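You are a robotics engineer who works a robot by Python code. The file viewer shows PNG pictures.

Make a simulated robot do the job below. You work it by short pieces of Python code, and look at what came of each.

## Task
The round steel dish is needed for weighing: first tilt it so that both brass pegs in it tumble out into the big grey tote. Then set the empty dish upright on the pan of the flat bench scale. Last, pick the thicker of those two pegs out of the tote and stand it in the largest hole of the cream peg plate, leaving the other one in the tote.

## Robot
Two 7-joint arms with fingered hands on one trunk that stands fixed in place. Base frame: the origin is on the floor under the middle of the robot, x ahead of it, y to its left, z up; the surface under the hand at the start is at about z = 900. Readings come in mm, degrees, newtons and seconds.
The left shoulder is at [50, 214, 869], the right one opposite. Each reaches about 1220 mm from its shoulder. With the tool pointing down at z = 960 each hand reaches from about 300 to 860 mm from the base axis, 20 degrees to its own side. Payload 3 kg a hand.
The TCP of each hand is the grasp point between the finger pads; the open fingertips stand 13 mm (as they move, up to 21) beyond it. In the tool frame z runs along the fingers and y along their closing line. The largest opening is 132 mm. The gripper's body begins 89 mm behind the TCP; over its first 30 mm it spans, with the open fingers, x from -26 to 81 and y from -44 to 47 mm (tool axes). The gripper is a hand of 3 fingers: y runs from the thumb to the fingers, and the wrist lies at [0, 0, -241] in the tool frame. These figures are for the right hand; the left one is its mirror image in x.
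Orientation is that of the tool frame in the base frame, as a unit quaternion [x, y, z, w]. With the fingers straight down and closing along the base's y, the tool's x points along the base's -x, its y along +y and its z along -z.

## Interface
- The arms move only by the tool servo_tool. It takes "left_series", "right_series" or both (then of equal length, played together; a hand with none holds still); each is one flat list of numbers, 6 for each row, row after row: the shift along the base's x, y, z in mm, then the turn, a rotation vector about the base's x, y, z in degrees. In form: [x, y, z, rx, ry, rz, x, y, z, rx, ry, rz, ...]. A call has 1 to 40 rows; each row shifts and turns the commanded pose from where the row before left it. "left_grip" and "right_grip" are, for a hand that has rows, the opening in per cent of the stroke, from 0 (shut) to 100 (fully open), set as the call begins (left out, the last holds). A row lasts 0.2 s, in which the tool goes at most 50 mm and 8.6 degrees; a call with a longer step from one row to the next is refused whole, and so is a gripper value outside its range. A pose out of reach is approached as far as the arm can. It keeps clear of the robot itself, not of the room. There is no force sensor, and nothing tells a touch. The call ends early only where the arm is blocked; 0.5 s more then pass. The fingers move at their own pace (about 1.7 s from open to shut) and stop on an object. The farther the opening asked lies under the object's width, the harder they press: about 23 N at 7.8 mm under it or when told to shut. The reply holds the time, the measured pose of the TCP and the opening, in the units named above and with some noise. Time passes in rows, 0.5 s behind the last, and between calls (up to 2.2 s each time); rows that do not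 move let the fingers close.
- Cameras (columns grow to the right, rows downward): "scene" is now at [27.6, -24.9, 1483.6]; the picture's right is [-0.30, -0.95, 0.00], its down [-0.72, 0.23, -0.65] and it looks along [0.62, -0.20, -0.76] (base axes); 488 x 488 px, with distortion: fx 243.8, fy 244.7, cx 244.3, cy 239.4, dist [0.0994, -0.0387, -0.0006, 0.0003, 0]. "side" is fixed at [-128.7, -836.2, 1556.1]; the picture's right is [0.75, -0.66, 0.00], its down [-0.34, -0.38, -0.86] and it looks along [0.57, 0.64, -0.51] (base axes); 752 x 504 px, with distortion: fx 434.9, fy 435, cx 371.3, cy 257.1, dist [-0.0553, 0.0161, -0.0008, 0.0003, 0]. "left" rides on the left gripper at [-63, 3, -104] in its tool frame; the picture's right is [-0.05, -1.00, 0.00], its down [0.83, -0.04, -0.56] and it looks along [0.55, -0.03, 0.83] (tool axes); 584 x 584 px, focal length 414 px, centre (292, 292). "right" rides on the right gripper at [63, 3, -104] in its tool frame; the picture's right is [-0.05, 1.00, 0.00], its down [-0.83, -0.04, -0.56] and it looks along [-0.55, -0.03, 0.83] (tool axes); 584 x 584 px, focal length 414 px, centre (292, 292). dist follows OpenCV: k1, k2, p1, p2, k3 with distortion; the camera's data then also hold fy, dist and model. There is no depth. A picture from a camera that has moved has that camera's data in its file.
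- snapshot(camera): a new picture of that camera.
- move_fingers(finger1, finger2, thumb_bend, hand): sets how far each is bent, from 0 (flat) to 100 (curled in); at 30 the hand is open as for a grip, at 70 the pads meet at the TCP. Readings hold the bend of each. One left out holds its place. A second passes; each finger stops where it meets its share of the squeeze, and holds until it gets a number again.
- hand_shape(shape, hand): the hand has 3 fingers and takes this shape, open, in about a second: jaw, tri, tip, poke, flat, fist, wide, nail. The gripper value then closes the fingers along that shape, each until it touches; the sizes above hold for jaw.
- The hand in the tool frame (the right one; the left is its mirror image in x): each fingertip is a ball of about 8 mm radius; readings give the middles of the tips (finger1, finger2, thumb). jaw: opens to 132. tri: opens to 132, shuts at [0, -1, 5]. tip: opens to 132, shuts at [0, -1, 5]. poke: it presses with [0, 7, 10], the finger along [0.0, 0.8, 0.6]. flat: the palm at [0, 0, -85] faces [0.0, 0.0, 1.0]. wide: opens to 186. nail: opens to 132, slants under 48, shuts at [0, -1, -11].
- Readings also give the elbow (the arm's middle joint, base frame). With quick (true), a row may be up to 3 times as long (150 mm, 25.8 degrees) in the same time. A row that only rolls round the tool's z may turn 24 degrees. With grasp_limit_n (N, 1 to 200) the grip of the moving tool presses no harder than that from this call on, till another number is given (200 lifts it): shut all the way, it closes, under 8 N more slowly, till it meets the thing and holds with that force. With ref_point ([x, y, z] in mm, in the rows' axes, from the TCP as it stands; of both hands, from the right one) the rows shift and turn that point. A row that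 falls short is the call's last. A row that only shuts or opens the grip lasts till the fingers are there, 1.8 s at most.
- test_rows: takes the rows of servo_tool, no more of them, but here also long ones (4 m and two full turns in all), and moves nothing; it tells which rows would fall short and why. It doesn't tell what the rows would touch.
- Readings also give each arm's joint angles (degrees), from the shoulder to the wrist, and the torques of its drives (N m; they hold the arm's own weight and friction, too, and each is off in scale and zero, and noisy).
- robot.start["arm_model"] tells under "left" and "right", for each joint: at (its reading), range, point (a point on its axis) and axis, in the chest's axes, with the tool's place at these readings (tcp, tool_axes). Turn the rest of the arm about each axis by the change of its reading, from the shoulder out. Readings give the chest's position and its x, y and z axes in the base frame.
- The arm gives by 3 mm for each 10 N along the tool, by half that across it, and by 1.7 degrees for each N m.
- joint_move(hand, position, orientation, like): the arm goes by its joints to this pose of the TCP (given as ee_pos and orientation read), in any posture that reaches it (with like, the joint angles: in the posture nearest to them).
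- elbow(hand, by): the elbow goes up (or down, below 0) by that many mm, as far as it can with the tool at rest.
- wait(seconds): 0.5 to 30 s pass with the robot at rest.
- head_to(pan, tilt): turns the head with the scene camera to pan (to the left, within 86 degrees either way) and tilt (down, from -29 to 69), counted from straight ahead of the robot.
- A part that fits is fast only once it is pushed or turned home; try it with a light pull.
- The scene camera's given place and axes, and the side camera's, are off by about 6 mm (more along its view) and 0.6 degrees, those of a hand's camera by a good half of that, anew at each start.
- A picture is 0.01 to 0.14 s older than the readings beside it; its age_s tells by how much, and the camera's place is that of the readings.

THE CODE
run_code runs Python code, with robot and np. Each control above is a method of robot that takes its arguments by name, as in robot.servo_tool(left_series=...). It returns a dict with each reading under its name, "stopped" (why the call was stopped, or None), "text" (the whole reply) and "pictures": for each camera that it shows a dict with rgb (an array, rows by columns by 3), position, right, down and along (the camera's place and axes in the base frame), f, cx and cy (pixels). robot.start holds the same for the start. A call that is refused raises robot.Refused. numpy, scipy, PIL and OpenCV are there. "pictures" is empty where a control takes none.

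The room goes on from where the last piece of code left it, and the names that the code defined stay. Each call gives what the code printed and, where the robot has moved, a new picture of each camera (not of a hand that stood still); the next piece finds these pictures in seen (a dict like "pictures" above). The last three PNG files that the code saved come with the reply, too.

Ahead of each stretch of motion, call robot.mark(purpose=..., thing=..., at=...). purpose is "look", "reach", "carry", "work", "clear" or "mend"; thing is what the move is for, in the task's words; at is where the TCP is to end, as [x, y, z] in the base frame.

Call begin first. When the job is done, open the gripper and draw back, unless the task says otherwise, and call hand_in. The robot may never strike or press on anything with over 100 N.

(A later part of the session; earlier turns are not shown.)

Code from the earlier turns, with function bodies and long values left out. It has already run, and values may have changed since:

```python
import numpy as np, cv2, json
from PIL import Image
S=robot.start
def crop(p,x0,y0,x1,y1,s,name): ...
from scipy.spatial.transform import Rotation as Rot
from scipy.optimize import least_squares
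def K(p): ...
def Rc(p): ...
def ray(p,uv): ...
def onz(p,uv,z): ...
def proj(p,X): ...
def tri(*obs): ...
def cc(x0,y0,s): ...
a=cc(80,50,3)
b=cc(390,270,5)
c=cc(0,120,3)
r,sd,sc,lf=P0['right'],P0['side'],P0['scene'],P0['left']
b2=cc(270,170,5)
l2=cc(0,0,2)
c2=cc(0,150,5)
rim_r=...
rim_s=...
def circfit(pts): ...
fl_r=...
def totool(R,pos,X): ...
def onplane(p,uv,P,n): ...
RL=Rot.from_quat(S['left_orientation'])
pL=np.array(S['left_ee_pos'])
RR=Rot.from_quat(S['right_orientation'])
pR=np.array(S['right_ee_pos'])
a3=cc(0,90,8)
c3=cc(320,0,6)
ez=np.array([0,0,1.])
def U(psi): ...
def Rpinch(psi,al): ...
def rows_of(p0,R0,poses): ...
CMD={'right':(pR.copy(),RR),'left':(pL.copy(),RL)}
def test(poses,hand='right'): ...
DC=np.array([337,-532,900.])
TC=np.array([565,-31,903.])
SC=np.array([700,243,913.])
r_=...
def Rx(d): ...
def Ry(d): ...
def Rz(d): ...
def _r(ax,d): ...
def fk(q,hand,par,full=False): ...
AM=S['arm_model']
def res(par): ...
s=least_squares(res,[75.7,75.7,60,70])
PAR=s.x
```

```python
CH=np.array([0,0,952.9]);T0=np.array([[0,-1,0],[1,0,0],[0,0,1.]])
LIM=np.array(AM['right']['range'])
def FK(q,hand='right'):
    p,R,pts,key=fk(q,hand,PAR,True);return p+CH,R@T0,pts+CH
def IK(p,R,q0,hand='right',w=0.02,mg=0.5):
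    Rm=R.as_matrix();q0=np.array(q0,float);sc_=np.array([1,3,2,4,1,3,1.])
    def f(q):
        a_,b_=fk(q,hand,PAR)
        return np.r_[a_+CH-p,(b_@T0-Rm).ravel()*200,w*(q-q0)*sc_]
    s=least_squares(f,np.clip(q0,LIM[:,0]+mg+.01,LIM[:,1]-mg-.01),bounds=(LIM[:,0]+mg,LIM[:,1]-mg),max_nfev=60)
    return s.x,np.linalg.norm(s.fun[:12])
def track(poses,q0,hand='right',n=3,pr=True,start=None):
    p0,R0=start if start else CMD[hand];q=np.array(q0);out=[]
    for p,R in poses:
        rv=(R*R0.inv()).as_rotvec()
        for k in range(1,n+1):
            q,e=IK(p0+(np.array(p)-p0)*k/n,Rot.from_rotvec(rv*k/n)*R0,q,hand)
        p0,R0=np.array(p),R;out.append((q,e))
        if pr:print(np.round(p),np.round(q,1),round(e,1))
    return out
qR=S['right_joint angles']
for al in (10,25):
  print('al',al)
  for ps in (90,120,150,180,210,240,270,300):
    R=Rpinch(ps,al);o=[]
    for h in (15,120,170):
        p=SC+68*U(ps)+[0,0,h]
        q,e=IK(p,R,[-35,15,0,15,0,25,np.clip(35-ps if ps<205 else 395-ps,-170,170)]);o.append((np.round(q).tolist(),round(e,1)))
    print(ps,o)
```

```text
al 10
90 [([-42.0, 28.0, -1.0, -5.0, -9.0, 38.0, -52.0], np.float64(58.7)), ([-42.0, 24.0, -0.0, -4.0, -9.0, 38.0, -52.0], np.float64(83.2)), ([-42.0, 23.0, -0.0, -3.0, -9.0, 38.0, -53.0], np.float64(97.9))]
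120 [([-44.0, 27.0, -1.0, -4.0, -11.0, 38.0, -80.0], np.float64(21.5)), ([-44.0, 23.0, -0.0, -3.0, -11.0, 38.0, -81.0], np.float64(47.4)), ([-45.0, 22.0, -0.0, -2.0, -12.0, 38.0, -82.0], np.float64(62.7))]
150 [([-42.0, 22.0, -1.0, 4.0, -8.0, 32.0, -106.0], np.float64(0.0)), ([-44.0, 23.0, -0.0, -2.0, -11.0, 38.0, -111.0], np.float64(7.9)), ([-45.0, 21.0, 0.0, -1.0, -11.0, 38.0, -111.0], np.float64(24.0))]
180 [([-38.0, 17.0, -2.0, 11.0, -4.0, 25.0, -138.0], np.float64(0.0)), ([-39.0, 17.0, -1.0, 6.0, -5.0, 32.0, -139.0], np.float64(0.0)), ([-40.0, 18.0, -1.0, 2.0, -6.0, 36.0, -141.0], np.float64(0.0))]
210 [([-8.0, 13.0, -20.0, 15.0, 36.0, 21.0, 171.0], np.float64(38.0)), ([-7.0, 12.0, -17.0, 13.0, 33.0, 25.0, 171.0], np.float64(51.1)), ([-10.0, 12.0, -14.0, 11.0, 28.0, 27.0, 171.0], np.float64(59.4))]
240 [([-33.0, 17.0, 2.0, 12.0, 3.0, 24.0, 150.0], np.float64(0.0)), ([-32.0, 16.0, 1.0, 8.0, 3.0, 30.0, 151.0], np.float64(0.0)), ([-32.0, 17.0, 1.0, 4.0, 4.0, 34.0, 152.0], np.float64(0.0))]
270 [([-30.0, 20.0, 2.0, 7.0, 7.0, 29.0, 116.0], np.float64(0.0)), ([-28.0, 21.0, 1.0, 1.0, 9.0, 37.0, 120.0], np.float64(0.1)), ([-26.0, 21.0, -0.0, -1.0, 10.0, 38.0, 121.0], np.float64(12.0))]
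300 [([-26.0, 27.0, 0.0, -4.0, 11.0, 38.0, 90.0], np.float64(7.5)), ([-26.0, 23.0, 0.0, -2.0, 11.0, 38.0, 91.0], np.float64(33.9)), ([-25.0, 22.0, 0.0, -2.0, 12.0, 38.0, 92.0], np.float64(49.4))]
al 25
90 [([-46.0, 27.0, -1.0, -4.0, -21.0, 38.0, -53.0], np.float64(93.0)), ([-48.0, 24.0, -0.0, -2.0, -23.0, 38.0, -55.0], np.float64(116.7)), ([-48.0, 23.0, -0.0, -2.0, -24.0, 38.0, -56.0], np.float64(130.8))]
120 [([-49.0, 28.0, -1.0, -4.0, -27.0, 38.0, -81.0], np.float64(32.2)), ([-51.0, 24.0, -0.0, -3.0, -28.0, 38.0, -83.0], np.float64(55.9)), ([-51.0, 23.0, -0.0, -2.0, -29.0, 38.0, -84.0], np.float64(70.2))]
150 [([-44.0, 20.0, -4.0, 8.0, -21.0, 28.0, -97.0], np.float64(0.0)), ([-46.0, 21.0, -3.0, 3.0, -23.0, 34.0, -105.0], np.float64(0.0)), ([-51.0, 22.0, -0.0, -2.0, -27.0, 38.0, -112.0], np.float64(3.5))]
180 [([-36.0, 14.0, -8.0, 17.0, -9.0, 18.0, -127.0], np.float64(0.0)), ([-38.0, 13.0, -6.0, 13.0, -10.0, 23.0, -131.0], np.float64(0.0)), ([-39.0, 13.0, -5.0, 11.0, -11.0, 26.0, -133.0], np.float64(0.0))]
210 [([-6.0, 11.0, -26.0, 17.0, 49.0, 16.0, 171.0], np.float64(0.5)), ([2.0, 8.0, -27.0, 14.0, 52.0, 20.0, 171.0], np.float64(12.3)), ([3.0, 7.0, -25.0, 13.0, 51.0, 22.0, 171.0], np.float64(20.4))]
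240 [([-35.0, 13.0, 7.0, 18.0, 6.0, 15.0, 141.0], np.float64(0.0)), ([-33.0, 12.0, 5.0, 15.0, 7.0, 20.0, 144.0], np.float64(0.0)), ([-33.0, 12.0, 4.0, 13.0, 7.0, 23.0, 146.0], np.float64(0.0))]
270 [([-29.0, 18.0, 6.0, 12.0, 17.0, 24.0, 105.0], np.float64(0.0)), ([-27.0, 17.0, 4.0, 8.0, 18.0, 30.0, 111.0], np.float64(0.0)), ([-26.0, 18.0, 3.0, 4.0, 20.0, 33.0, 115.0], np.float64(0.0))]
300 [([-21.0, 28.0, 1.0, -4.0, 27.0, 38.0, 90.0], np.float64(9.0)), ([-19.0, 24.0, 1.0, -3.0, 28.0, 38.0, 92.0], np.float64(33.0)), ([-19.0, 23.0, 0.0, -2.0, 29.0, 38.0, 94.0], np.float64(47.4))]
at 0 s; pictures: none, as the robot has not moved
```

```python
for al in (20,):
  for pp in (20,45,65,90,110,130,155):
    print('pp',pp);q=np.array([-20,10,0,15,0,30,20-pp])
    for be in (0,20,40,60,80,100,120):
        b_=np.radians(be);u=U(pp)
        du=np.cos(b_)*u+np.sin(b_)*ez; dn=np.cos(b_)*ez-np.sin(b_)*u
        lip=TC+10*u*1+[0,0,0];lip[2]=np.interp(be,[0,20,40,60,80,120],[1070,1030,985,970,965,965])
        lip=lip+u*np.interp(be,[0,60,120],[-60,-20,20])
        p=lip+143*du-18*dn
        q,e=IK(p,Rpinch(pp,al-be),q);print('  ',be,np.round(p),np.round(q),round(e,1))
```

```text
pp 20
   0 [ 652.    1. 1052.] [-20.  16.   0.   7.  -0.  38.  -0.] 43.5
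   20 [ 663.    5. 1062.] [-20.  14.   0.  10.  -0.  33.  -0.] 0.0
   40 [ 657.    2. 1063.] [-20.   8.   0.  20.  -0.  20.  -0.] 0.0
   60 [ 637.   -5. 1085.] [-20.   2.   0.  27.  -0.   8.  -1.] 0.0
   80 [ 608.  -15. 1103.] [-19.  -1.   0.  35.  -0.  -5.  -1.] 0.0
   100 [ 574.  -28. 1109.] [-19.  -2.   0.  36.  -2. -10.   1.] 63.7
   120 [ 541.  -40. 1098.] [  2.   1.  11.  36. -45. -16.   2.] 154.6
pp 45
   0 [ 631.   35. 1052.] [-28.  16.   0.   7.  -8.  38. -21.] 34.3
   20 [ 638.   42. 1062.] [-28.  13.   3.  11.  -4.  33. -21.] 0.0
   40 [ 634.   38. 1063.] [-27.   7.   6.  19.  -4.  20. -24.] 0.0
   60 [ 620.   24. 1085.] [-22.   3.  12.  26.  -5.  10. -30.] 0.0
   80 [ 597.    1. 1103.] [-11.   0.  23.  33. -14.   1. -41.] 0.0
   100 [ 572.  -24. 1109.] [  9.   1.  11.  36. -74. -15.  20.] 22.5
   120 [ 547.  -49. 1098.] [ 20.   9.  16.  36. -91. -24.   2.] 61.9
pp 65
   0 [ 604.   53. 1052.] [-33.  16.   1.   8. -13.  38. -37.] 14.9
   20 [ 609.   63. 1062.] [-34.  12.   5.  12.  -8.  32. -38.] 0.0
   40 [ 606.   58. 1063.] [-31.   7.  10.  19.  -6.  22. -42.] 0.0
   60 [ 598.   39. 1085.] [-26.   3.  18.  24.  -6.  15. -52.] 0.0
   80 [ 584.   11. 1103.] [-14.   2.  31.  28.  -8.  10. -68.] 0.0
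   100 [ 569.  -22. 1109.] [   5.    4.   35.   33.   25.   10. -118.] 0.0
   120 [ 554.  -54. 1098.] [  16.   10.   35.   35.   46.   16. -155.] 0.0
pp 90
   0 [ 565.   62. 1052.] [-29.  13.  -6.  12.  -8.  35. -56.] 0.0
   20 [ 565.   73. 1062.] [-28.  10.  -1.  15.   1.  30. -61.] 0.0
   40 [ 565.   67. 1063.] [-25.   8.   6.  19.   8.  25. -72.] 0.0
   60 [ 565.   46. 1085.] [-21.   6.  14.  21.  14.  22. -85.] 0.0
   80 [ 565.   15. 1103.] [-15.   6.  23.  23.  18.  22. -99.] 0.0
   100 [ 565.  -21. 1109.] [ -10.    8.   31.   23.   23.   25. -113.] 0.0
   120 [ 565.  -57. 1098.] [  -7.   12.   35.   23.   31.   29. -127.] 0.0
pp 110
   0 [ 533.   56. 1052.] [-30.   9.  -8.  17.  -5.  30. -73.] 0.0
   20 [ 529.   67. 1062.] [-27.   8.  -2.  17.   4.  29. -81.] 0.0
   40 [ 532.   61. 1063.] [-24.   8.   5.  19.  12.  27. -92.] 0.0
   60 [ 539.   41. 1085.] [ -19.    8.   11.   19.   19.   29. -102.] 0.0
   80 [ 549.   12. 1103.] [ -15.   10.   17.   18.   27.   32. -111.] 0.0
   100 [ 562.  -22. 1109.] [ -12.   13.   22.   17.   36.   36. -118.] 0.0
   120 [ 574.  -55. 1098.] [  -7.   16.   23.   19.   46.   38. -126.] 13.9
pp 130
   0 [ 505.   40. 1052.] [-31.   6. -10.  21.  -2.  25. -93.] 0.0
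   20 [ 498.   49. 1062.] [ -27.    6.   -3.   20.    5.   28. -102.] 0.0
   40 [ 502.   44. 1063.] [ -22.    8.    4.   18.   12.   30. -111.] 0.0
   60 [ 515.   28. 1085.] [ -18.   10.    8.   16.   21.   35. -117.] 0.0
   80 [ 536.    4. 1103.] [ -10.   13.   10.   15.   34.   38. -122.] 14.1
   100 [ 559.  -24. 1109.] [  -9.   14.   15.   17.   39.   38. -124.] 56.9
   120 [ 582.  -51. 1098.] [ -10.   16.   22.   19.   43.   38. -124.] 96.1
pp 155
   0 [ 481.    8. 1052.] [ -32.    2.   -9.   26.    1.   20. -120.] 0.0
   20 [ 471.   13. 1062.] [ -26.    4.   -2.   22.    4.   26. -129.] 0.0
   40 [ 476.   10. 1063.] [ -21.    8.    3.   18.    9.   33. -135.] 0.0
   60 [ 495.    2. 1085.] [ -17.   11.    6.   15.   17.   38. -137.] 22.4
   80 [ 523.  -12. 1103.] [ -14.   12.    9.   16.   24.   38. -137.] 90.2
   100 [ 556.  -27. 1109.] [ -12.   14.   14.   17.   31.   38. -133.] 150.1
   120 [ 588.  -42. 1098.] [ -13.   15.   21.   19.   38.   38. -124.] 194.7
at 0 s; pictures: none, as the robot has not moved
```

```python
from scipy.interpolate import PchipInterpolator, CubicSpline
from scipy.spatial.transform import RotationSpline, Slerp
def plan(hand,wps,n=None,v=40.,w=7.,acc=2.0):
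    """smooth path through waypoints -> list of poses, one a row"""
    p0,R0=CMD[hand];Ps=np.array([p0]+[np.array(p,float) for p,_ in wps]);Rs=[R0]+[R for _,R in wps]
    dl=[max(np.linalg.norm(Ps[i+1]-Ps[i])/v,np.degrees((Rs[i+1]*Rs[i].inv()).magnitude())/w,1e-3) for i in range(len(wps))]
    t=np.r_[0,np.cumsum(dl)]
    fp=PchipInterpolator(t,Ps) if len(t)>2 else (lambda x:np.array([np.interp(x,t,Ps[:,k]) for k in range(3)]).T)
    RS=Rot.concatenate(Rs);fr=Slerp(t,RS)
    tt=np.linspace(0,t[-1],600);PP=fp(tt);RRr=fr(tt)
    ds=np.maximum(np.linalg.norm(np.diff(PP,axis=0),axis=1)/v,np.degrees((RRr[1:]*RRr[:-1].inv()).magnitude())/w)+1e-9
    s=np.r_[0,np.cumsum(ds)]
    if n is None:n=int(np.ceil(s[-1]+acc))
    k=np.arange(n)+.5;sp=np.minimum(1,np.minimum(k,n-k)/max(acc,.01));cs=np.cumsum(sp);cs=cs/cs[-1]*s[-1]
    ts=np.clip(np.interp(cs,s,tt),0,t[-1]);return [(p,fr(x)) for p,x in zip(fp(ts),ts)]
LAST=dict(S)
def show(r_,hands=('right',)):
    global LAST
    LAST={**LAST,**r_}
    print('t',r_.get('t'),'stopped',r_.get('stopped'))
    for h in hands:
        if h+'_ee_pos' not in r_:continue
        Rm=Rot.from_quat(r_[h+'_orientation'])
        print(h,r_[h+'_ee_pos'],'err',np.array(r_[h+'_ee_pos'])-CMD[h][0],(Rm*CMD[h][1].inv()).as_rotvec(degrees=True),'w',r_[h+'_width'])
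        print('  q',r_[h+'_joint angles'],'tq',r_[h+'_joint torques'],'tips',r_[h+'_fingertips'],r_[h+'_bend'])
def go(right=None,left=None,**kw):
    a_={}
    for h,ps in(('right',right),('left',left)):
        if ps is not None:a_[h+'_series']=rows_of(*CMD[h],ps)
    r_=robot.servo_tool(**a_,**kw)
    for h,ps in(('right',right),('left',left)):
        if ps is not None:CMD[h]=(np.array(ps[-1][0],float),ps[-1][1])
    show(r_,[h for h,ps in(('right',right),('left',left)) if ps is not None]);return r_
Rg=Rpinch(90,20);pg=DC+68*U(90)+[0,0,15];pre=pg-Rg.apply([0,0,65])
pl=plan('left',[([500,560,1170],Rot.from_euler('z',112,degrees=True)*RL)],w=7.5)
pr_=plan('right',[(pre,Rg)],n=len(pl))
print(len(pl),pre)
print(robot.test_rows(right_series=rows_of(*CMD['right'],pr_),left_series=rows_of(*CMD['left'],pl))['text'])
print([onz(sc,c2(*q),945) for q in [(130,240),(345,262),(490,165),(295,92)]], tri((sc,a3(310,620)),(sd,cc(350,80,6)(72,490))))
```

```text
17 [ 337.   -441.77  976.08]
every row is in reach
left fingertips at the last pose, as now bent (base frame): [[427.0, 544.0, 1166.0], [436.0, 521.0, 1166.0], [570.0, 588.0, 1167.0]]
right fingertips at the last pose, as now bent (base frame): [[326.0, -373.0, 947.0], [350.0, -373.0, 947.0], [338.0, -513.0, 999.0]]
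[array([850.76, 450.17, 945.  ]), array([790.09, 322.62, 945.  ]), array([873.17, 243.02, 945.  ]), array([1002.8 ,  377.26,  945.  ])] (array([ 892.84,  380.28, 1022.99]), [4.6, 4.6])
at 0 s; pictures: scene, side
```

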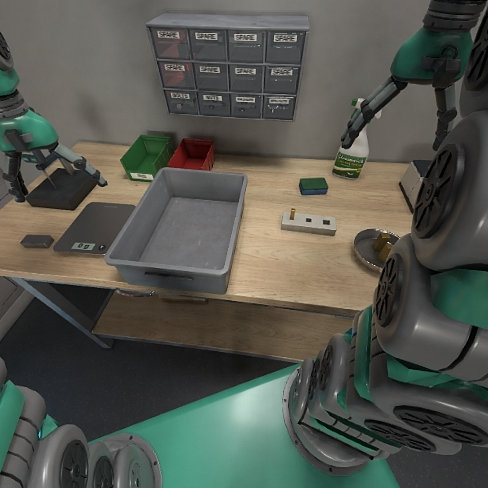

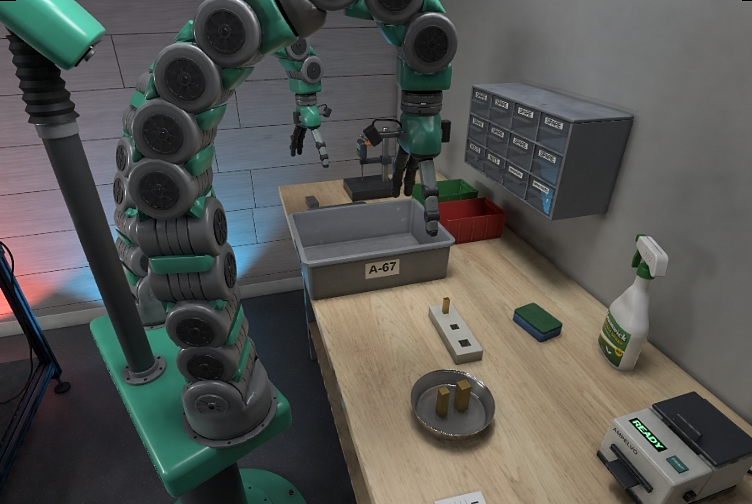

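```python
robot.mark(purpose='reach',thing='round steel dish',at=[float(x) for x in pre])
r1=go(right=pr_,left=pl,right_grip=24)
show(r1,['left'])
```

```text
t 3.9 stopped None
right [338.1, -440.1, 976.3] err [1.1  1.67 0.22] [ 0.42 -0.02 -0.11] w 32.5
  q [23.7, -2.1, -8.3, 34.3, -1.8, 13.7, -113.0] tq [1.16, -8.68, -0.52, -2.1, -0.54, -0.52, -0.11] tips [[12.0, 24.4, 5.1], [-11.8, 24.4, 5.4], [-1.0, -25.4, 3.5]] [60.0, 60.0, 60.0]
left [499.4, 560.5, 1171.6] err [-0.6  0.5  1.6] [-0.06 -0.09  0.29] w 131.9
  q [37.7, 9.5, 0.0, 10.3, 0.1, 36.6, 164.5] tq [-0.48, -15.85, -0.29, -4.56, 0.03, -0.1, -0.02] tips [[-12.3, 74.5, 4.9], [12.4, 74.4, 4.8], [0.3, -74.8, 4.4]] [30.0, 30.0, 30.0]
t 3.9 stopped None
left [499.4, 560.5, 1171.6] err [-0.6  0.5  1.6] [-0.06 -0.09  0.29] w 131.9
  q [37.7, 9.5, 0.0, 10.3, 0.1, 36.6, 164.5] tq [-0.48, -15.85, -0.29, -4.56, 0.03, -0.1, -0.02] tips [[-12.3, 74.5, 4.9], [12.4, 74.4, 4.8], [0.3, -74.8, 4.4]] [30.0, 30.0, 30.0]
at 4 s; pictures: scene, right, left, side
```

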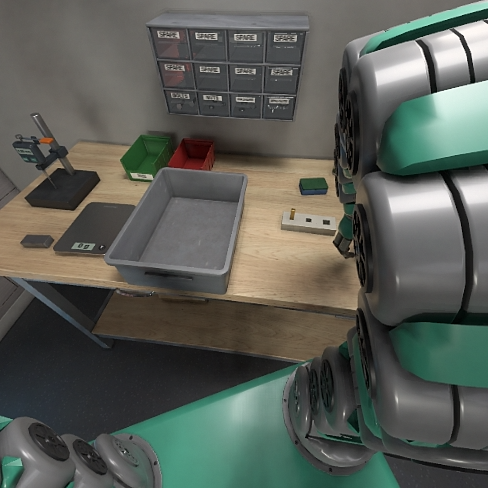

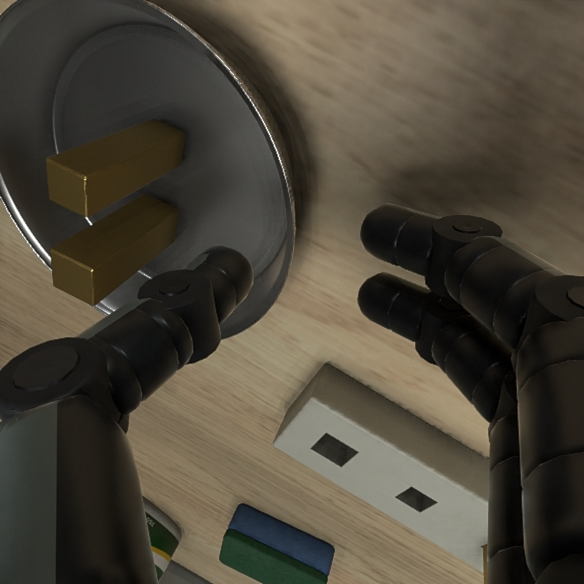

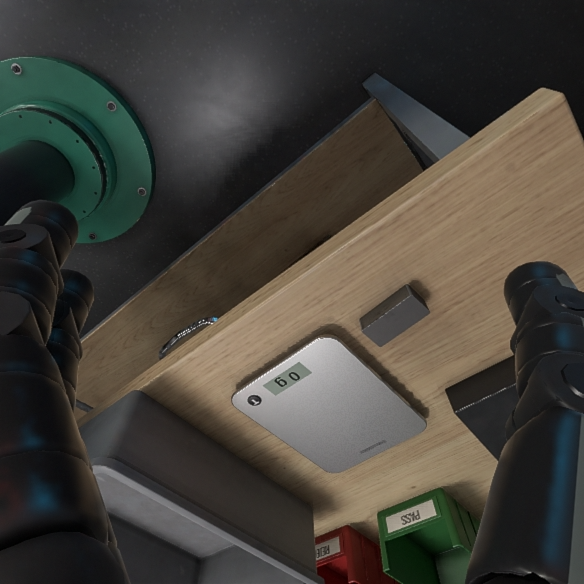

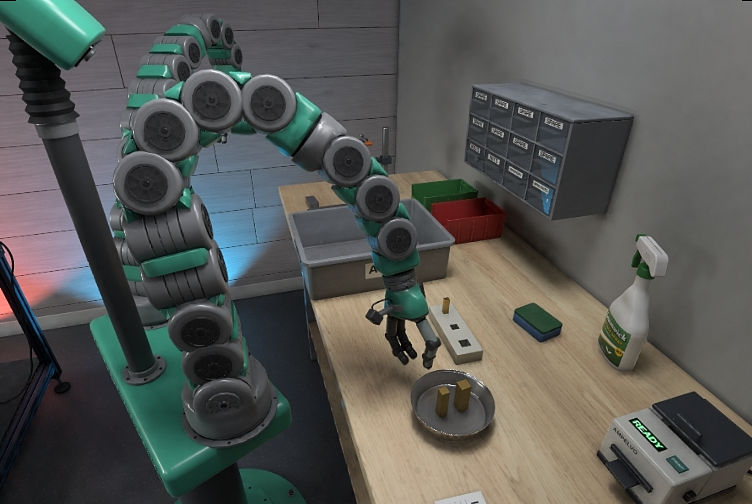

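```python
P1=dict(seen)
r_1=P1['right'];R1=Rot.from_quat(r1['right_orientation']);p1=np.array(r1['right_ee_pos'])
def camtool(p,pos,R):
    return totool(R,pos,p['position']),R.inv().apply([p['right'],p['down'],p['along']])
print(camtool(r_1,p1,R1))
for q,x in [((45,368),11),((172,288),9),((226,274),0)]:
    print('thumb',totool(R1,p1,onplane(r_1,q,p1+R1.apply([x-1,0,0]),R1.apply([1,0,0]))))
for q,x in [((582,294),23),((468,228),21),((388,232),12)]:
    print('f1',totool(R1,p1,onplane(r_1,q,p1+R1.apply([x,0,0]),R1.apply([1,0,0]))))
im=(255*(r_1['rgb']/255.)**0.6).astype(np.uint8)
Image.fromarray(cv2.resize(im,None,fx=2,fy=2,interpolation=cv2.INTER_CUBIC)).save('a.png')
crop(P1['side'],360,270,510,450,6,'b.png')
crop(P1['left'],200,300,460,500,4,'c.png')
```

```text
(array([  62.04,    1.56, -102.05]), array([[-0.05,  1.  , -0.  ],
       [-0.83, -0.04, -0.56],
       [-0.56, -0.03,  0.83]]))
thumb [ 10.   -46.98 -46.14]
thumb [  8.   -30.62 -17.35]
thumb [ -1.   -21.32   3.2 ]
f1 [ 23.    45.51 -47.85]
f1 [ 21.    38.33 -18.41]
f1 [12.   24.96 -0.24]
at 4 s; pictures: a.png, b.png, c.png
```

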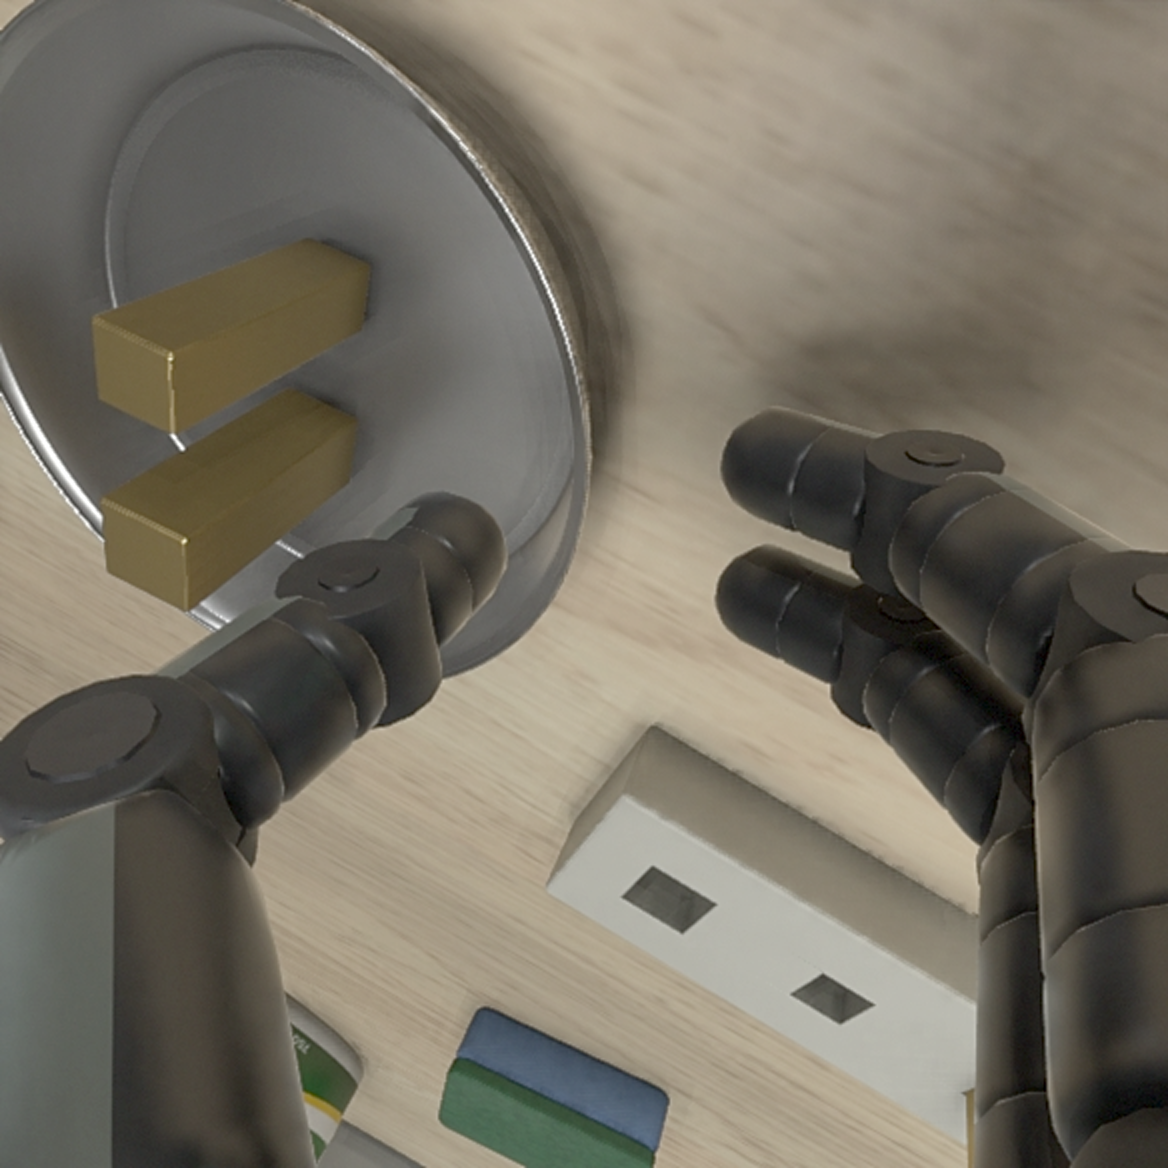

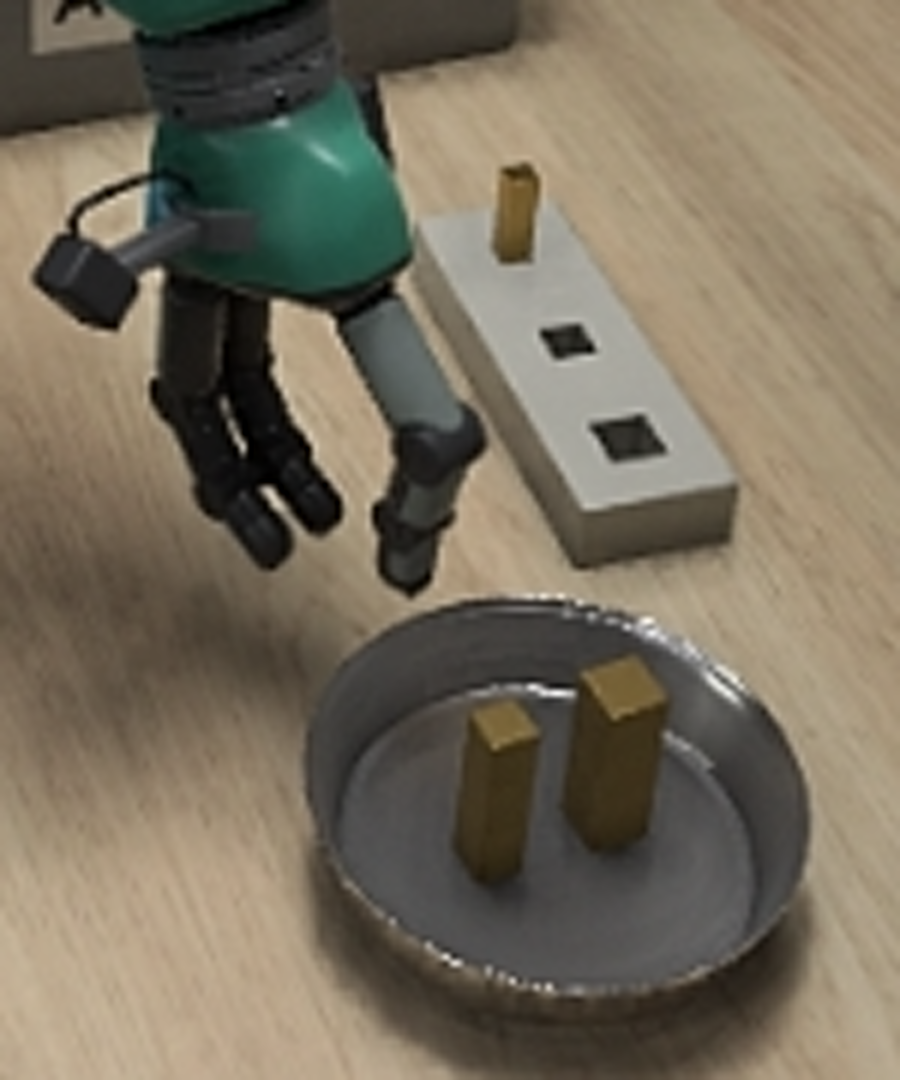

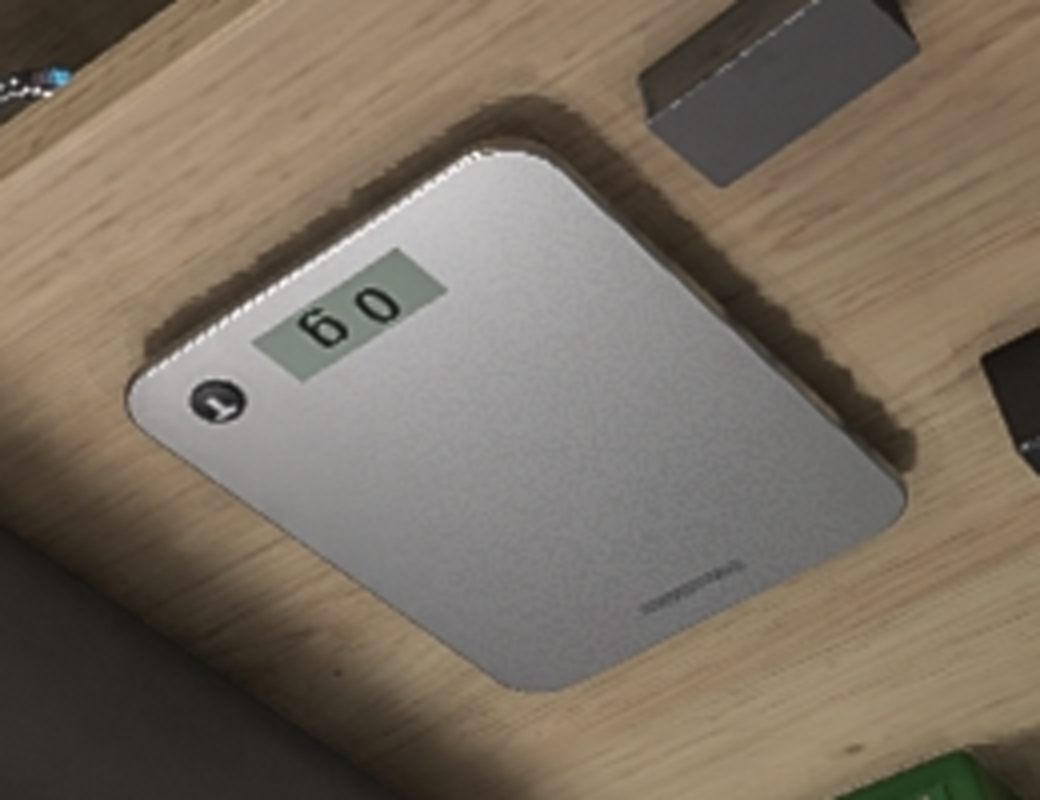

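```python
h=cc(0,0,2)
rim1=[h(*q) for q in [(295,2),(370,52),(450,135),(520,235),(565,330),(590,430),(587,510),(565,590),(520,642),(450,677),(215,628),(100,540),(50,475),(2,390),(2,35)]]
for z in (930,933,936,939,942):
    print(z,circfit([onz(r_1,q,z) for q in rim1]),circfit([onz(r,q,z) for q in rim_r])[0])
fl1=[h(*q) for q in [(107,230),(120,150),(170,78),(250,46),(340,58),(115,310),(180,445),(295,550),(560,490),(510,555)]]
print(circfit([onz(r_1,q,902) for q in fl1]))
print('thick top corners',tri((r_1,h(184,540)),(r,a(308,363))),tri((r_1,h(103,502)),(r,a(253,375))),tri((r_1,h(187,610)),(r,a(327,420))))
print('thick bot',tri((r_1,h(356,418)),(r,a(344,316))),tri((r_1,h(296,391)),(r,a(297,323))))
print('hole',tri((r_1,h(669,899)),(r,a(722,518))),'mid',tri((r_1,h(833,998)),(r,a(866,512))))
print('corner',tri((r_1,h(625,797)),(r,a(643,448))),tri((r_1,h(657,726)),(r,a(643,425))),tri((r_1,h(548,887)),(r,a(651,588))))
def overlay_tips(p,rd,hand,name,s=2,box=(0,0,584,584),g=0.6,extra=None):
    R=Rot.from_quat(rd[hand+'_orientation']);pos=np.array(rd[hand+'_ee_pos'])
    x0,y0,x1,y1=box
    im=(255*(p['rgb'][y0:y1,x0:x1]/255.)**g).astype(np.uint8);im=cv2.resize(im,None,fx=s,fy=s,interpolation=cv2.INTER_CUBIC)
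    sph=np.random.RandomState(0).randn(3000,3);sph/=np.linalg.norm(sph,axis=1)[:,None]
    for t in rd[hand+'_fingertips']:
        uv=(proj(p,pos+R.apply(np.array(t)+8*sph))-[x0,y0]+.5)*s-.5
        cv2.polylines(im,[cv2.convexHull(uv.astype(np.int32))],True,(255,0,0),1)
    Image.fromarray(im).save(name)
overlay_tips(r_1,r1,'right','a.png',3,(100,150,500,400))
overlay_tips(r,S,'right','b.png',2,(0,150,584,584))
overlay_tips(P1['side'],r1,'right','c.png',10,(370,300,460,380),1)
```

```text
930 (array([ 343.84, -538.31,   80.59]), np.float64(0.7348128921805435)) [ 338.76 -534.76   76.2 ]
933 (array([ 342.41, -535.48,   78.88]), np.float64(0.7192777358976512)) [ 338.48 -533.64   75.69]
936 (array([ 340.98, -532.65,   77.18]), np.float64(0.7037425796147738)) [ 338.2  -532.52   75.17]
939 (array([ 339.54, -529.81,   75.47]), np.float64(0.6882074233318762)) [ 337.92 -531.4    74.65]
942 (array([ 338.11, -526.98,   73.77]), np.float64(0.6726722670489919)) [ 337.64 -530.28   74.13]
(array([ 341.85, -536.3 ,   66.59]), np.float64(0.19583669447218285))
thick top corners (array([ 351.23, -524.71,  972.23]), [0.7, 0.7]) (array([ 345.53, -542.78,  971.61]), [1.0, 1.0]) (array([ 369.35, -531.7 ,  971.63]), [0.6, 0.6])
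thick bot (array([ 352.39, -526.54,  910.37]), [0.5, 0.5]) (array([ 346.  , -542.48,  910.93]), [1.0, 1.0])
hole (array([ 485.16, -442.12,  928.38]), [0.8, 0.8]) mid (array([ 511.16, -393.39,  928.13]), [0.7, 0.7])
corner (array([ 445.01, -453.91,  929.44]), [0.8, 0.8]) (array([ 446.99, -454.21,  899.17]), [1.4, 1.4]) (array([ 498.3 , -481.52,  926.41]), [0.7, 0.7])
at 4 s; pictures: a.png, b.png, c.png
```

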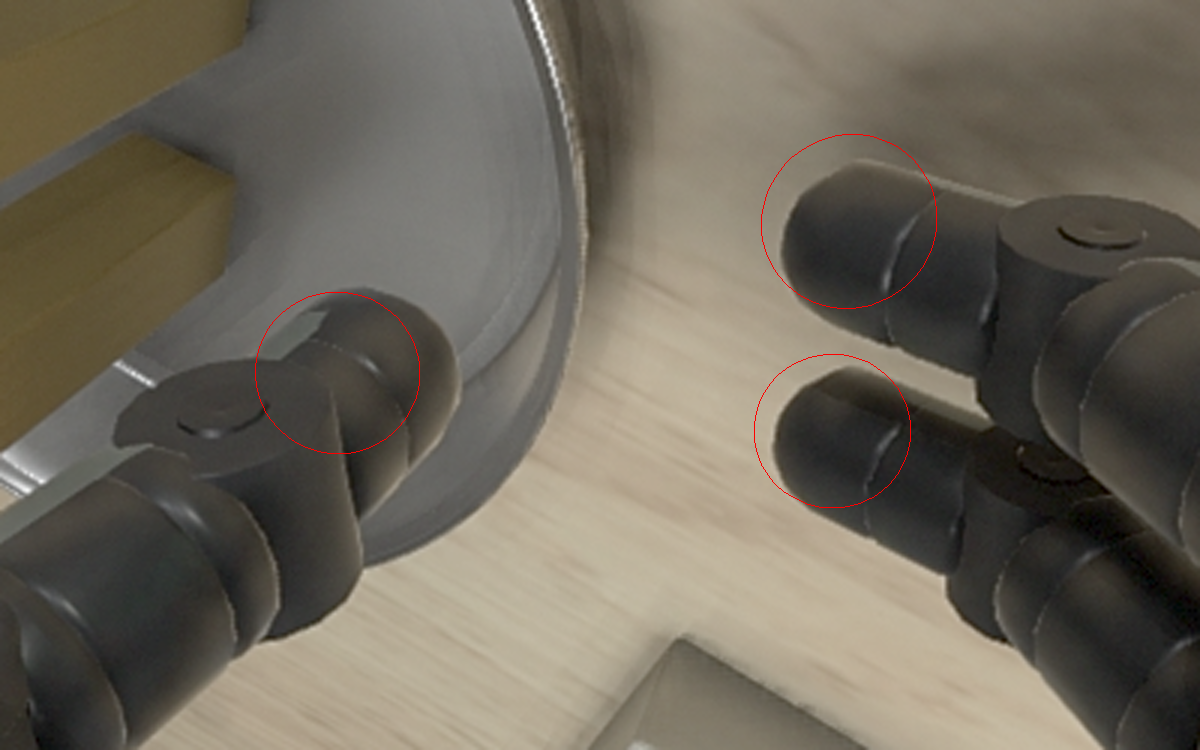

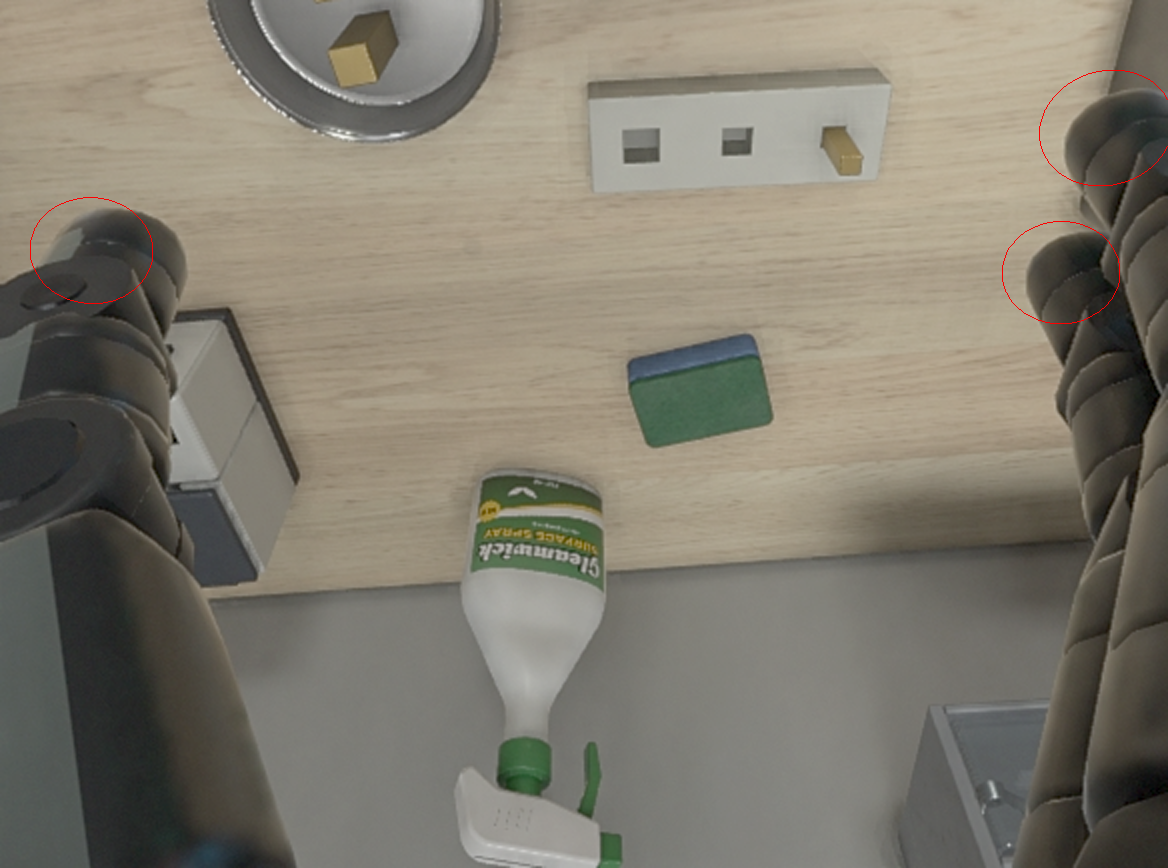

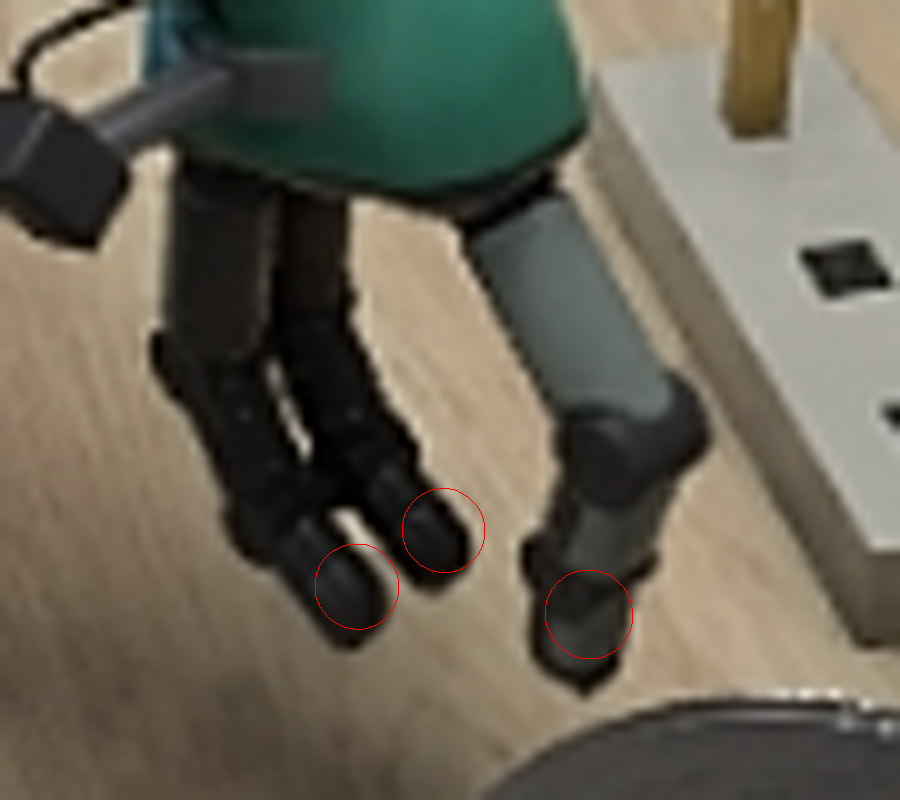

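```python
for i in range(5):
    s_=robot.snapshot(camera='right');p=s_['pictures']['right']
    print([k for k in s_ if k not in('text','pictures')] if i==0 else '',s_.get('t'),s_.get('right_ee_pos'),s_.get('right_orientation'),p['position'],np.round(p['along'],4).tolist())
print(s_['text'])
print(FK(r1['right_joint angles'])[0],r1['right_ee_pos'],r_1['position'],np.round(r_1['along'],4).tolist(),r1['right_orientation'])
print(camtool(r,pR,RR))
```

```text
['stopped', 'taken'] None None None [ 276.1 -404.3 1071.9] [0.5559, -0.3063, -0.7728]
 None None None [ 276.1 -404.3 1071.9] [0.5559, -0.3063, -0.7728]
 None None None [ 276.1 -404.3 1071.9] [0.5559, -0.3063, -0.7728]
 None None None [ 276.1 -404.3 1071.9] [0.5559, -0.3063, -0.7728]
 None None None [ 276.1 -404.3 1071.9] [0.5559, -0.3063, -0.7728]
taken
[ 338.71 -440.    974.9 ] [338.1, -440.1, 976.3] [ 276.1 -404.3 1071.9] [0.5559, -0.3063, -0.7728] [0.001, 0.985, -0.17, 0.0]
(array([  61.96,    2.75, -104.54]), array([[-0.05,  1.  , -0.  ],
       [-0.83, -0.04, -0.55],
       [-0.55, -0.03,  0.83]]))
at 4 s; pictures: none, as the robot has not moved
```

```python
def corr(p,x):
    """camera p with correction x=(dpos in cam axes, rotvec deg in cam axes)"""
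    M=Rc(p);q=dict(p);q['position']=np.array(p['position'],float)+M.T@x[:3]
    M2=Rot.from_rotvec(x[3:],degrees=True).as_matrix()@M;q['right'],q['down'],q['along']=M2;return q
b1=cc(360,270,6);l3=cc(200,300,4);lf1=P1['left'];t3=cc(100,150,3);t2=cc(0,150,2);t10=cc(370,300,10)
FEAT={
'hole':[('r',r,a(722,518.5)),('r',r_1,h(669,899)),('sd',sd,b1(628,438)),('sc',sc,c(980,306))],
'mid':[('r',r,a(866,512)),('r',r_1,h(833,998)),('sd',sd,b1(568,340)),('sc',sc,c(926,300))],
'cNRt':[('r',r,a(643,448)),('r',r_1,h(625,797)),('sd',sd,b1(581,511)),('sc',sc,c(1007,329))],
'cNRb':[('r',r,a(642,424)),('r',r_1,h(657,725)),('sd',sd,b1(578,568)),('sc',sc,c(1004,346))],
'cFRt':[('r',r,a(651,588)),('r',r_1,h(547,887)),('sd',sd,b1(737,483)),('sc',sc,c(1007,290))],
'cNLt':[('r',r,a(1097,427)),('sd',sd,b(197,185)),('sc',sc,c(845,312))],
'sp':[('r',r,a(1036,547)),('sd',sd,b(283,143)),('sc',sc,c(880,268))],
'thick':[('r',r,a(290,397)),('r',r_1,h(145,555)),('sd',sd,b1(623,689))],
'thin':[('r',r,a(248,273)),('r',r_1,h(135,375)),('sd',sd,b1(504,725))],
'tNL':[('sd',sd,b2(97,222)),('sc',sc,c2(522,555)),('l',lf,l2(657,600))],
'tNR':[('sd',sd,b2(180,474)),('sc',sc,c2(1137,612))],
'tfFL':[('sd',sd,b2(703,316)),('sc',sc,c2(862,235))],
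'T':[('l',lf,l2(533,119)),('sc',sc,c2(511,486)),('l',lf1,l3(218,401))],
'd1':[('l',lf,l2(459,117)),('sc',sc,c2(459,503)),('l',lf1,l3(251,342))],
'd2':[('l',lf,l2(482,49)),('sc',sc,c2(477,468)),('l',lf1,l3(302,382))],
'd3':[('l',lf,l2(297,33)),('sc',sc,c2(357,495)),('l',lf1,l3(398,247))],
}
# believed mount of right camera in tool frame
MOUNT_p=np.array([62.6,2.6,-104.0]);MOUNT_M=Rc(r)@np.array(AM['right']['tool_axes']).T
def toolpose(p):
    Rm=Rc(p).T@MOUNT_M; return np.array(p['position'])-Rm@MOUNT_p,Rot.from_matrix(Rm)
print(toolpose(r)[0],toolpose(r_1)[0],(toolpose(r_1)[1]*Rg.inv()).as_rotvec(degrees=True))
def W(p,t):
    pos,R=toolpose(p);return pos+R.apply(t)
KNOWN=[('r',r_1,t3(378,370),W(r_1,[-.3,-25.2,3.8]),8),('r',r_1,t3(870,248),W(r_1,[12,24.4,5.2]),8),('r',r_1,t3(851,444),W(r_1,[-12,24.4,5.2]),8),
('r',r,t2(125,260),W(r,[0,-74.8,3.8]),8),('r',r,t2(1085,284),W(r,[-12.2,74.2,4.8]),8),('r',r,t2(1135,146),W(r,[12,74.2,4.8]),8),
('sd',sd,t10(345,605),W(r_1,[12,24.4,5.2]),1),('sd',sd,t10(432,548),W(r_1,[-12,24.4,5.2]),1),('sd',sd,t10(580,640),W(r_1,[-.3,-25.2,3.8]),1)]
RIMS=[('r',r,rim_r),('r',r_1,rim1),('sd',sd,rim_s)]
def bundle():
    names=list(FEAT);X0=np.array([tri(*[(p,uv) for _,p,uv in FEAT[n]])[0] for n in names]);ci={'r':0,'l':1,'sd':2,'sc':3}
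    sig=np.array([[2.5]*3+[.3]*3]*2+[[4,4,6]+[.45]*3]*2)
    def f(x):
        C=x[:24].reshape(4,6);X=x[28:].reshape(-1,3);o=list((C/sig).ravel());cache={}
        def cam(k,p):
            if id(p) not in cache:cache[id(p)]=corr(p,C[ci[k]])
            return cache[id(p)]
        for n,Xi in zip(names,X):
            for k,p,uv in FEAT[n]:o+=list((proj(cam(k,p),Xi)[0]-uv)/(1.2 if n[0]=='t' and n[1]!='h' else .6))
        for k,p,uv,Xk,sg in KNOWN:o+=list((proj(cam(k,p),Xk)[0]-uv)/(sg*.5 if sg>1 else 1))
        for k,p,pts in RIMS:
            o+=[(np.linalg.norm(onz(cam(k,p),q,x[26])[:2]-x[24:26])-x[27])/1.5 for q in pts]
        return np.array(o)
    s=least_squares(f,np.r_[np.zeros(24),338,-532,937,75,X0.ravel()],loss='soft_l1')
    C=s.x[:24].reshape(4,6);print(C,'dish',s.x[24:28],'rms',np.sqrt(np.mean(s.fun**2)))
    for n,Xi in zip(names,s.x[28:].reshape(-1,3)):print(n,Xi)
    return {k:C[i] for k,i in ci.items()},dict(zip(names,s.x[28:].reshape(-1,3))),s.x[24:28]
CAL,FX,DISH=bundle()
rc0,rc1=corr(r,CAL['r']),corr(r_1,CAL['r'])
for z in (900,902,904,906):print(z,circfit([onz(rc1,q,z) for q in fl1])[0],circfit([onz(rc0,q,z) for q in fl_r])[0])
print('thick bot',tri((rc1,h(356,418)),(rc0,a(344,316))),tri((rc1,h(296,391)),(rc0,a(297,323))))
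for q,x in [((45,368),11),((172,288),9),((226,274),0)]:
    print('thumb',totool(R1,p1,onplane(rc1,q,p1+R1.apply([x-1,0,0]),R1.apply([1,0,0]))))
for q,x in [((582,294),23),((468,228),21),((388,232),12)]:
    print('f1',totool(R1,p1,onplane(rc1,q,p1+R1.apply([x,0,0]),R1.apply([1,0,0]))))
```

```text
[ 351.63 -401.39 1267.81] [ 338.94 -441.7   974.98] [ 0.42 -0.17 -0.08]
[[-4.37 -2.05 -0.22  0.24 -0.32 -0.06]
 [-0.91 -1.54 -0.97 -0.1   0.15 -0.03]
 [ 2.82 -1.93  4.39  0.03 -0.01  0.16]
 [ 0.2  -1.46 -5.21 -0.42  0.21  0.19]] dish [ 337.3  -531.82  940.71   74.35] rms 0.4539032288930402
hole [ 484.16 -444.26  929.13]
mid [ 510.2  -395.43  929.  ]
cNRt [ 444.04 -456.2   929.86]
cNRb [ 445.73 -456.04  899.79]
cFRt [ 496.38 -483.55  927.94]
cNLt [ 524.67 -306.95  925.04]
sp [ 535.1  -346.55  966.71]
thick [ 355.21 -538.69  972.92]
thin [ 318.08 -524.58  972.65]
tNL [ 454.38  183.7  1015.88]
tNR [ 336.08  -80.12 1015.01]
tfFL [793.79  15.76 902.88]
T [597.12 236.01 918.25]
d1 [596.35 263.17 916.76]
d2 [617.65 254.33 917.79]
d3 [619.25 318.32 917.69]
900 [ 341.7  -540.95   67.34] [ 338.81 -536.42   64.57]
902 [ 340.91 -539.42   66.56] [ 338.61 -535.72   64.3 ]
904 [ 340.13 -537.88   65.78] [ 338.42 -535.03   64.03]
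906 [ 339.34 -536.35   64.99] [ 338.23 -534.33   63.75]
thick bot (array([ 350.85, -527.58,  912.72]), [0.3, 0.3]) (array([ 344.51, -543.25,  913.37]), [0.3, 0.3])
thumb [ 10.   -52.41 -43.37]
thumb [  8.   -35.28 -13.99]
thumb [ -1.   -25.46   6.51]
f1 [ 23.    43.75 -44.67]
f1 [ 21.    36.15 -14.29]
f1 [12.   22.1   3.69]
at 4 s; pictures: none, as the robot has not moved
```

```python
sdc,scc=corr(sd,CAL['sd']),corr(sc,CAL['sc'])
def avg(cam,n=8):
    ps=[robot.snapshot(camera=cam)['pictures'][cam] for _ in range(n)]
    q=dict(ps[-1]);q['rgb']=np.mean([p['rgb'].astype(float) for p in ps],0).round().astype(np.uint8);return q
def draw(p,curves,box,s,name,g=1.,pts=None):
    x0,y0,x1,y1=box
    im=(255*(p['rgb'][y0:y1,x0:x1]/255.)**g).astype(np.uint8);im=cv2.resize(im,None,fx=s,fy=s,interpolation=cv2.INTER_CUBIC)
    cols=[(255,0,0),(0,255,0),(0,128,255),(255,255,0),(255,0,255),(0,255,255)]
    for i,cv_ in enumerate(curves):
        uv=(proj(p,cv_)-[x0,y0]+.5)*s-.5
        for q in uv:cv2.circle(im,(int(round(q[0])),int(round(q[1]))),1,cols[i%6],-1)
    Image.fromarray(im).save(name)
def circ(c_,rad,z,n=90):
    t=np.linspace(0,2*np.pi,n);return np.c_[c_[0]+rad*np.cos(t),c_[1]+rad*np.sin(t),z+0*t]
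cs=[circ(DISH,74.3,940.7),circ(DISH,62.5,912),circ(DISH,62.5,900)]
draw(corr(avg('side'),CAL['sd']),cs,(400,360,505,455),10,'a.png',.7)
draw(scc,cs,(345,220,410,285),12,'b.png',.7)
draw(corr(avg('right'),CAL['r']),cs,(0,0,340,360),3,'c.png',.6)
print('thick bot side',tri((sdc,b1(607,851)),(rc1,h(296,391))),tri((sdc,b1(563,811)),(rc1,h(356,418)),(rc0,a(344,316))))
print('thin bot',tri((rc1,h(370,265)),(rc0,a(305,206))),tri((rc1,h(312,239)),(rc0,a(268,212)),(sdc,b1(487,884))))
```

```text
thick bot side (array([ 347.51, -545.85,  911.46]), [1.8, 1.8]) (array([ 350.82, -527.57,  912.68]), [0.1, 0.3, 0.3])
thin bot (array([ 314.41, -515.6 ,  912.88]), [0.1, 0.1]) (array([ 310.3 , -529.27,  912.63]), [0.8, 1.5, 2.1])
at 4 s; pictures: a.png, b.png, c.png
```

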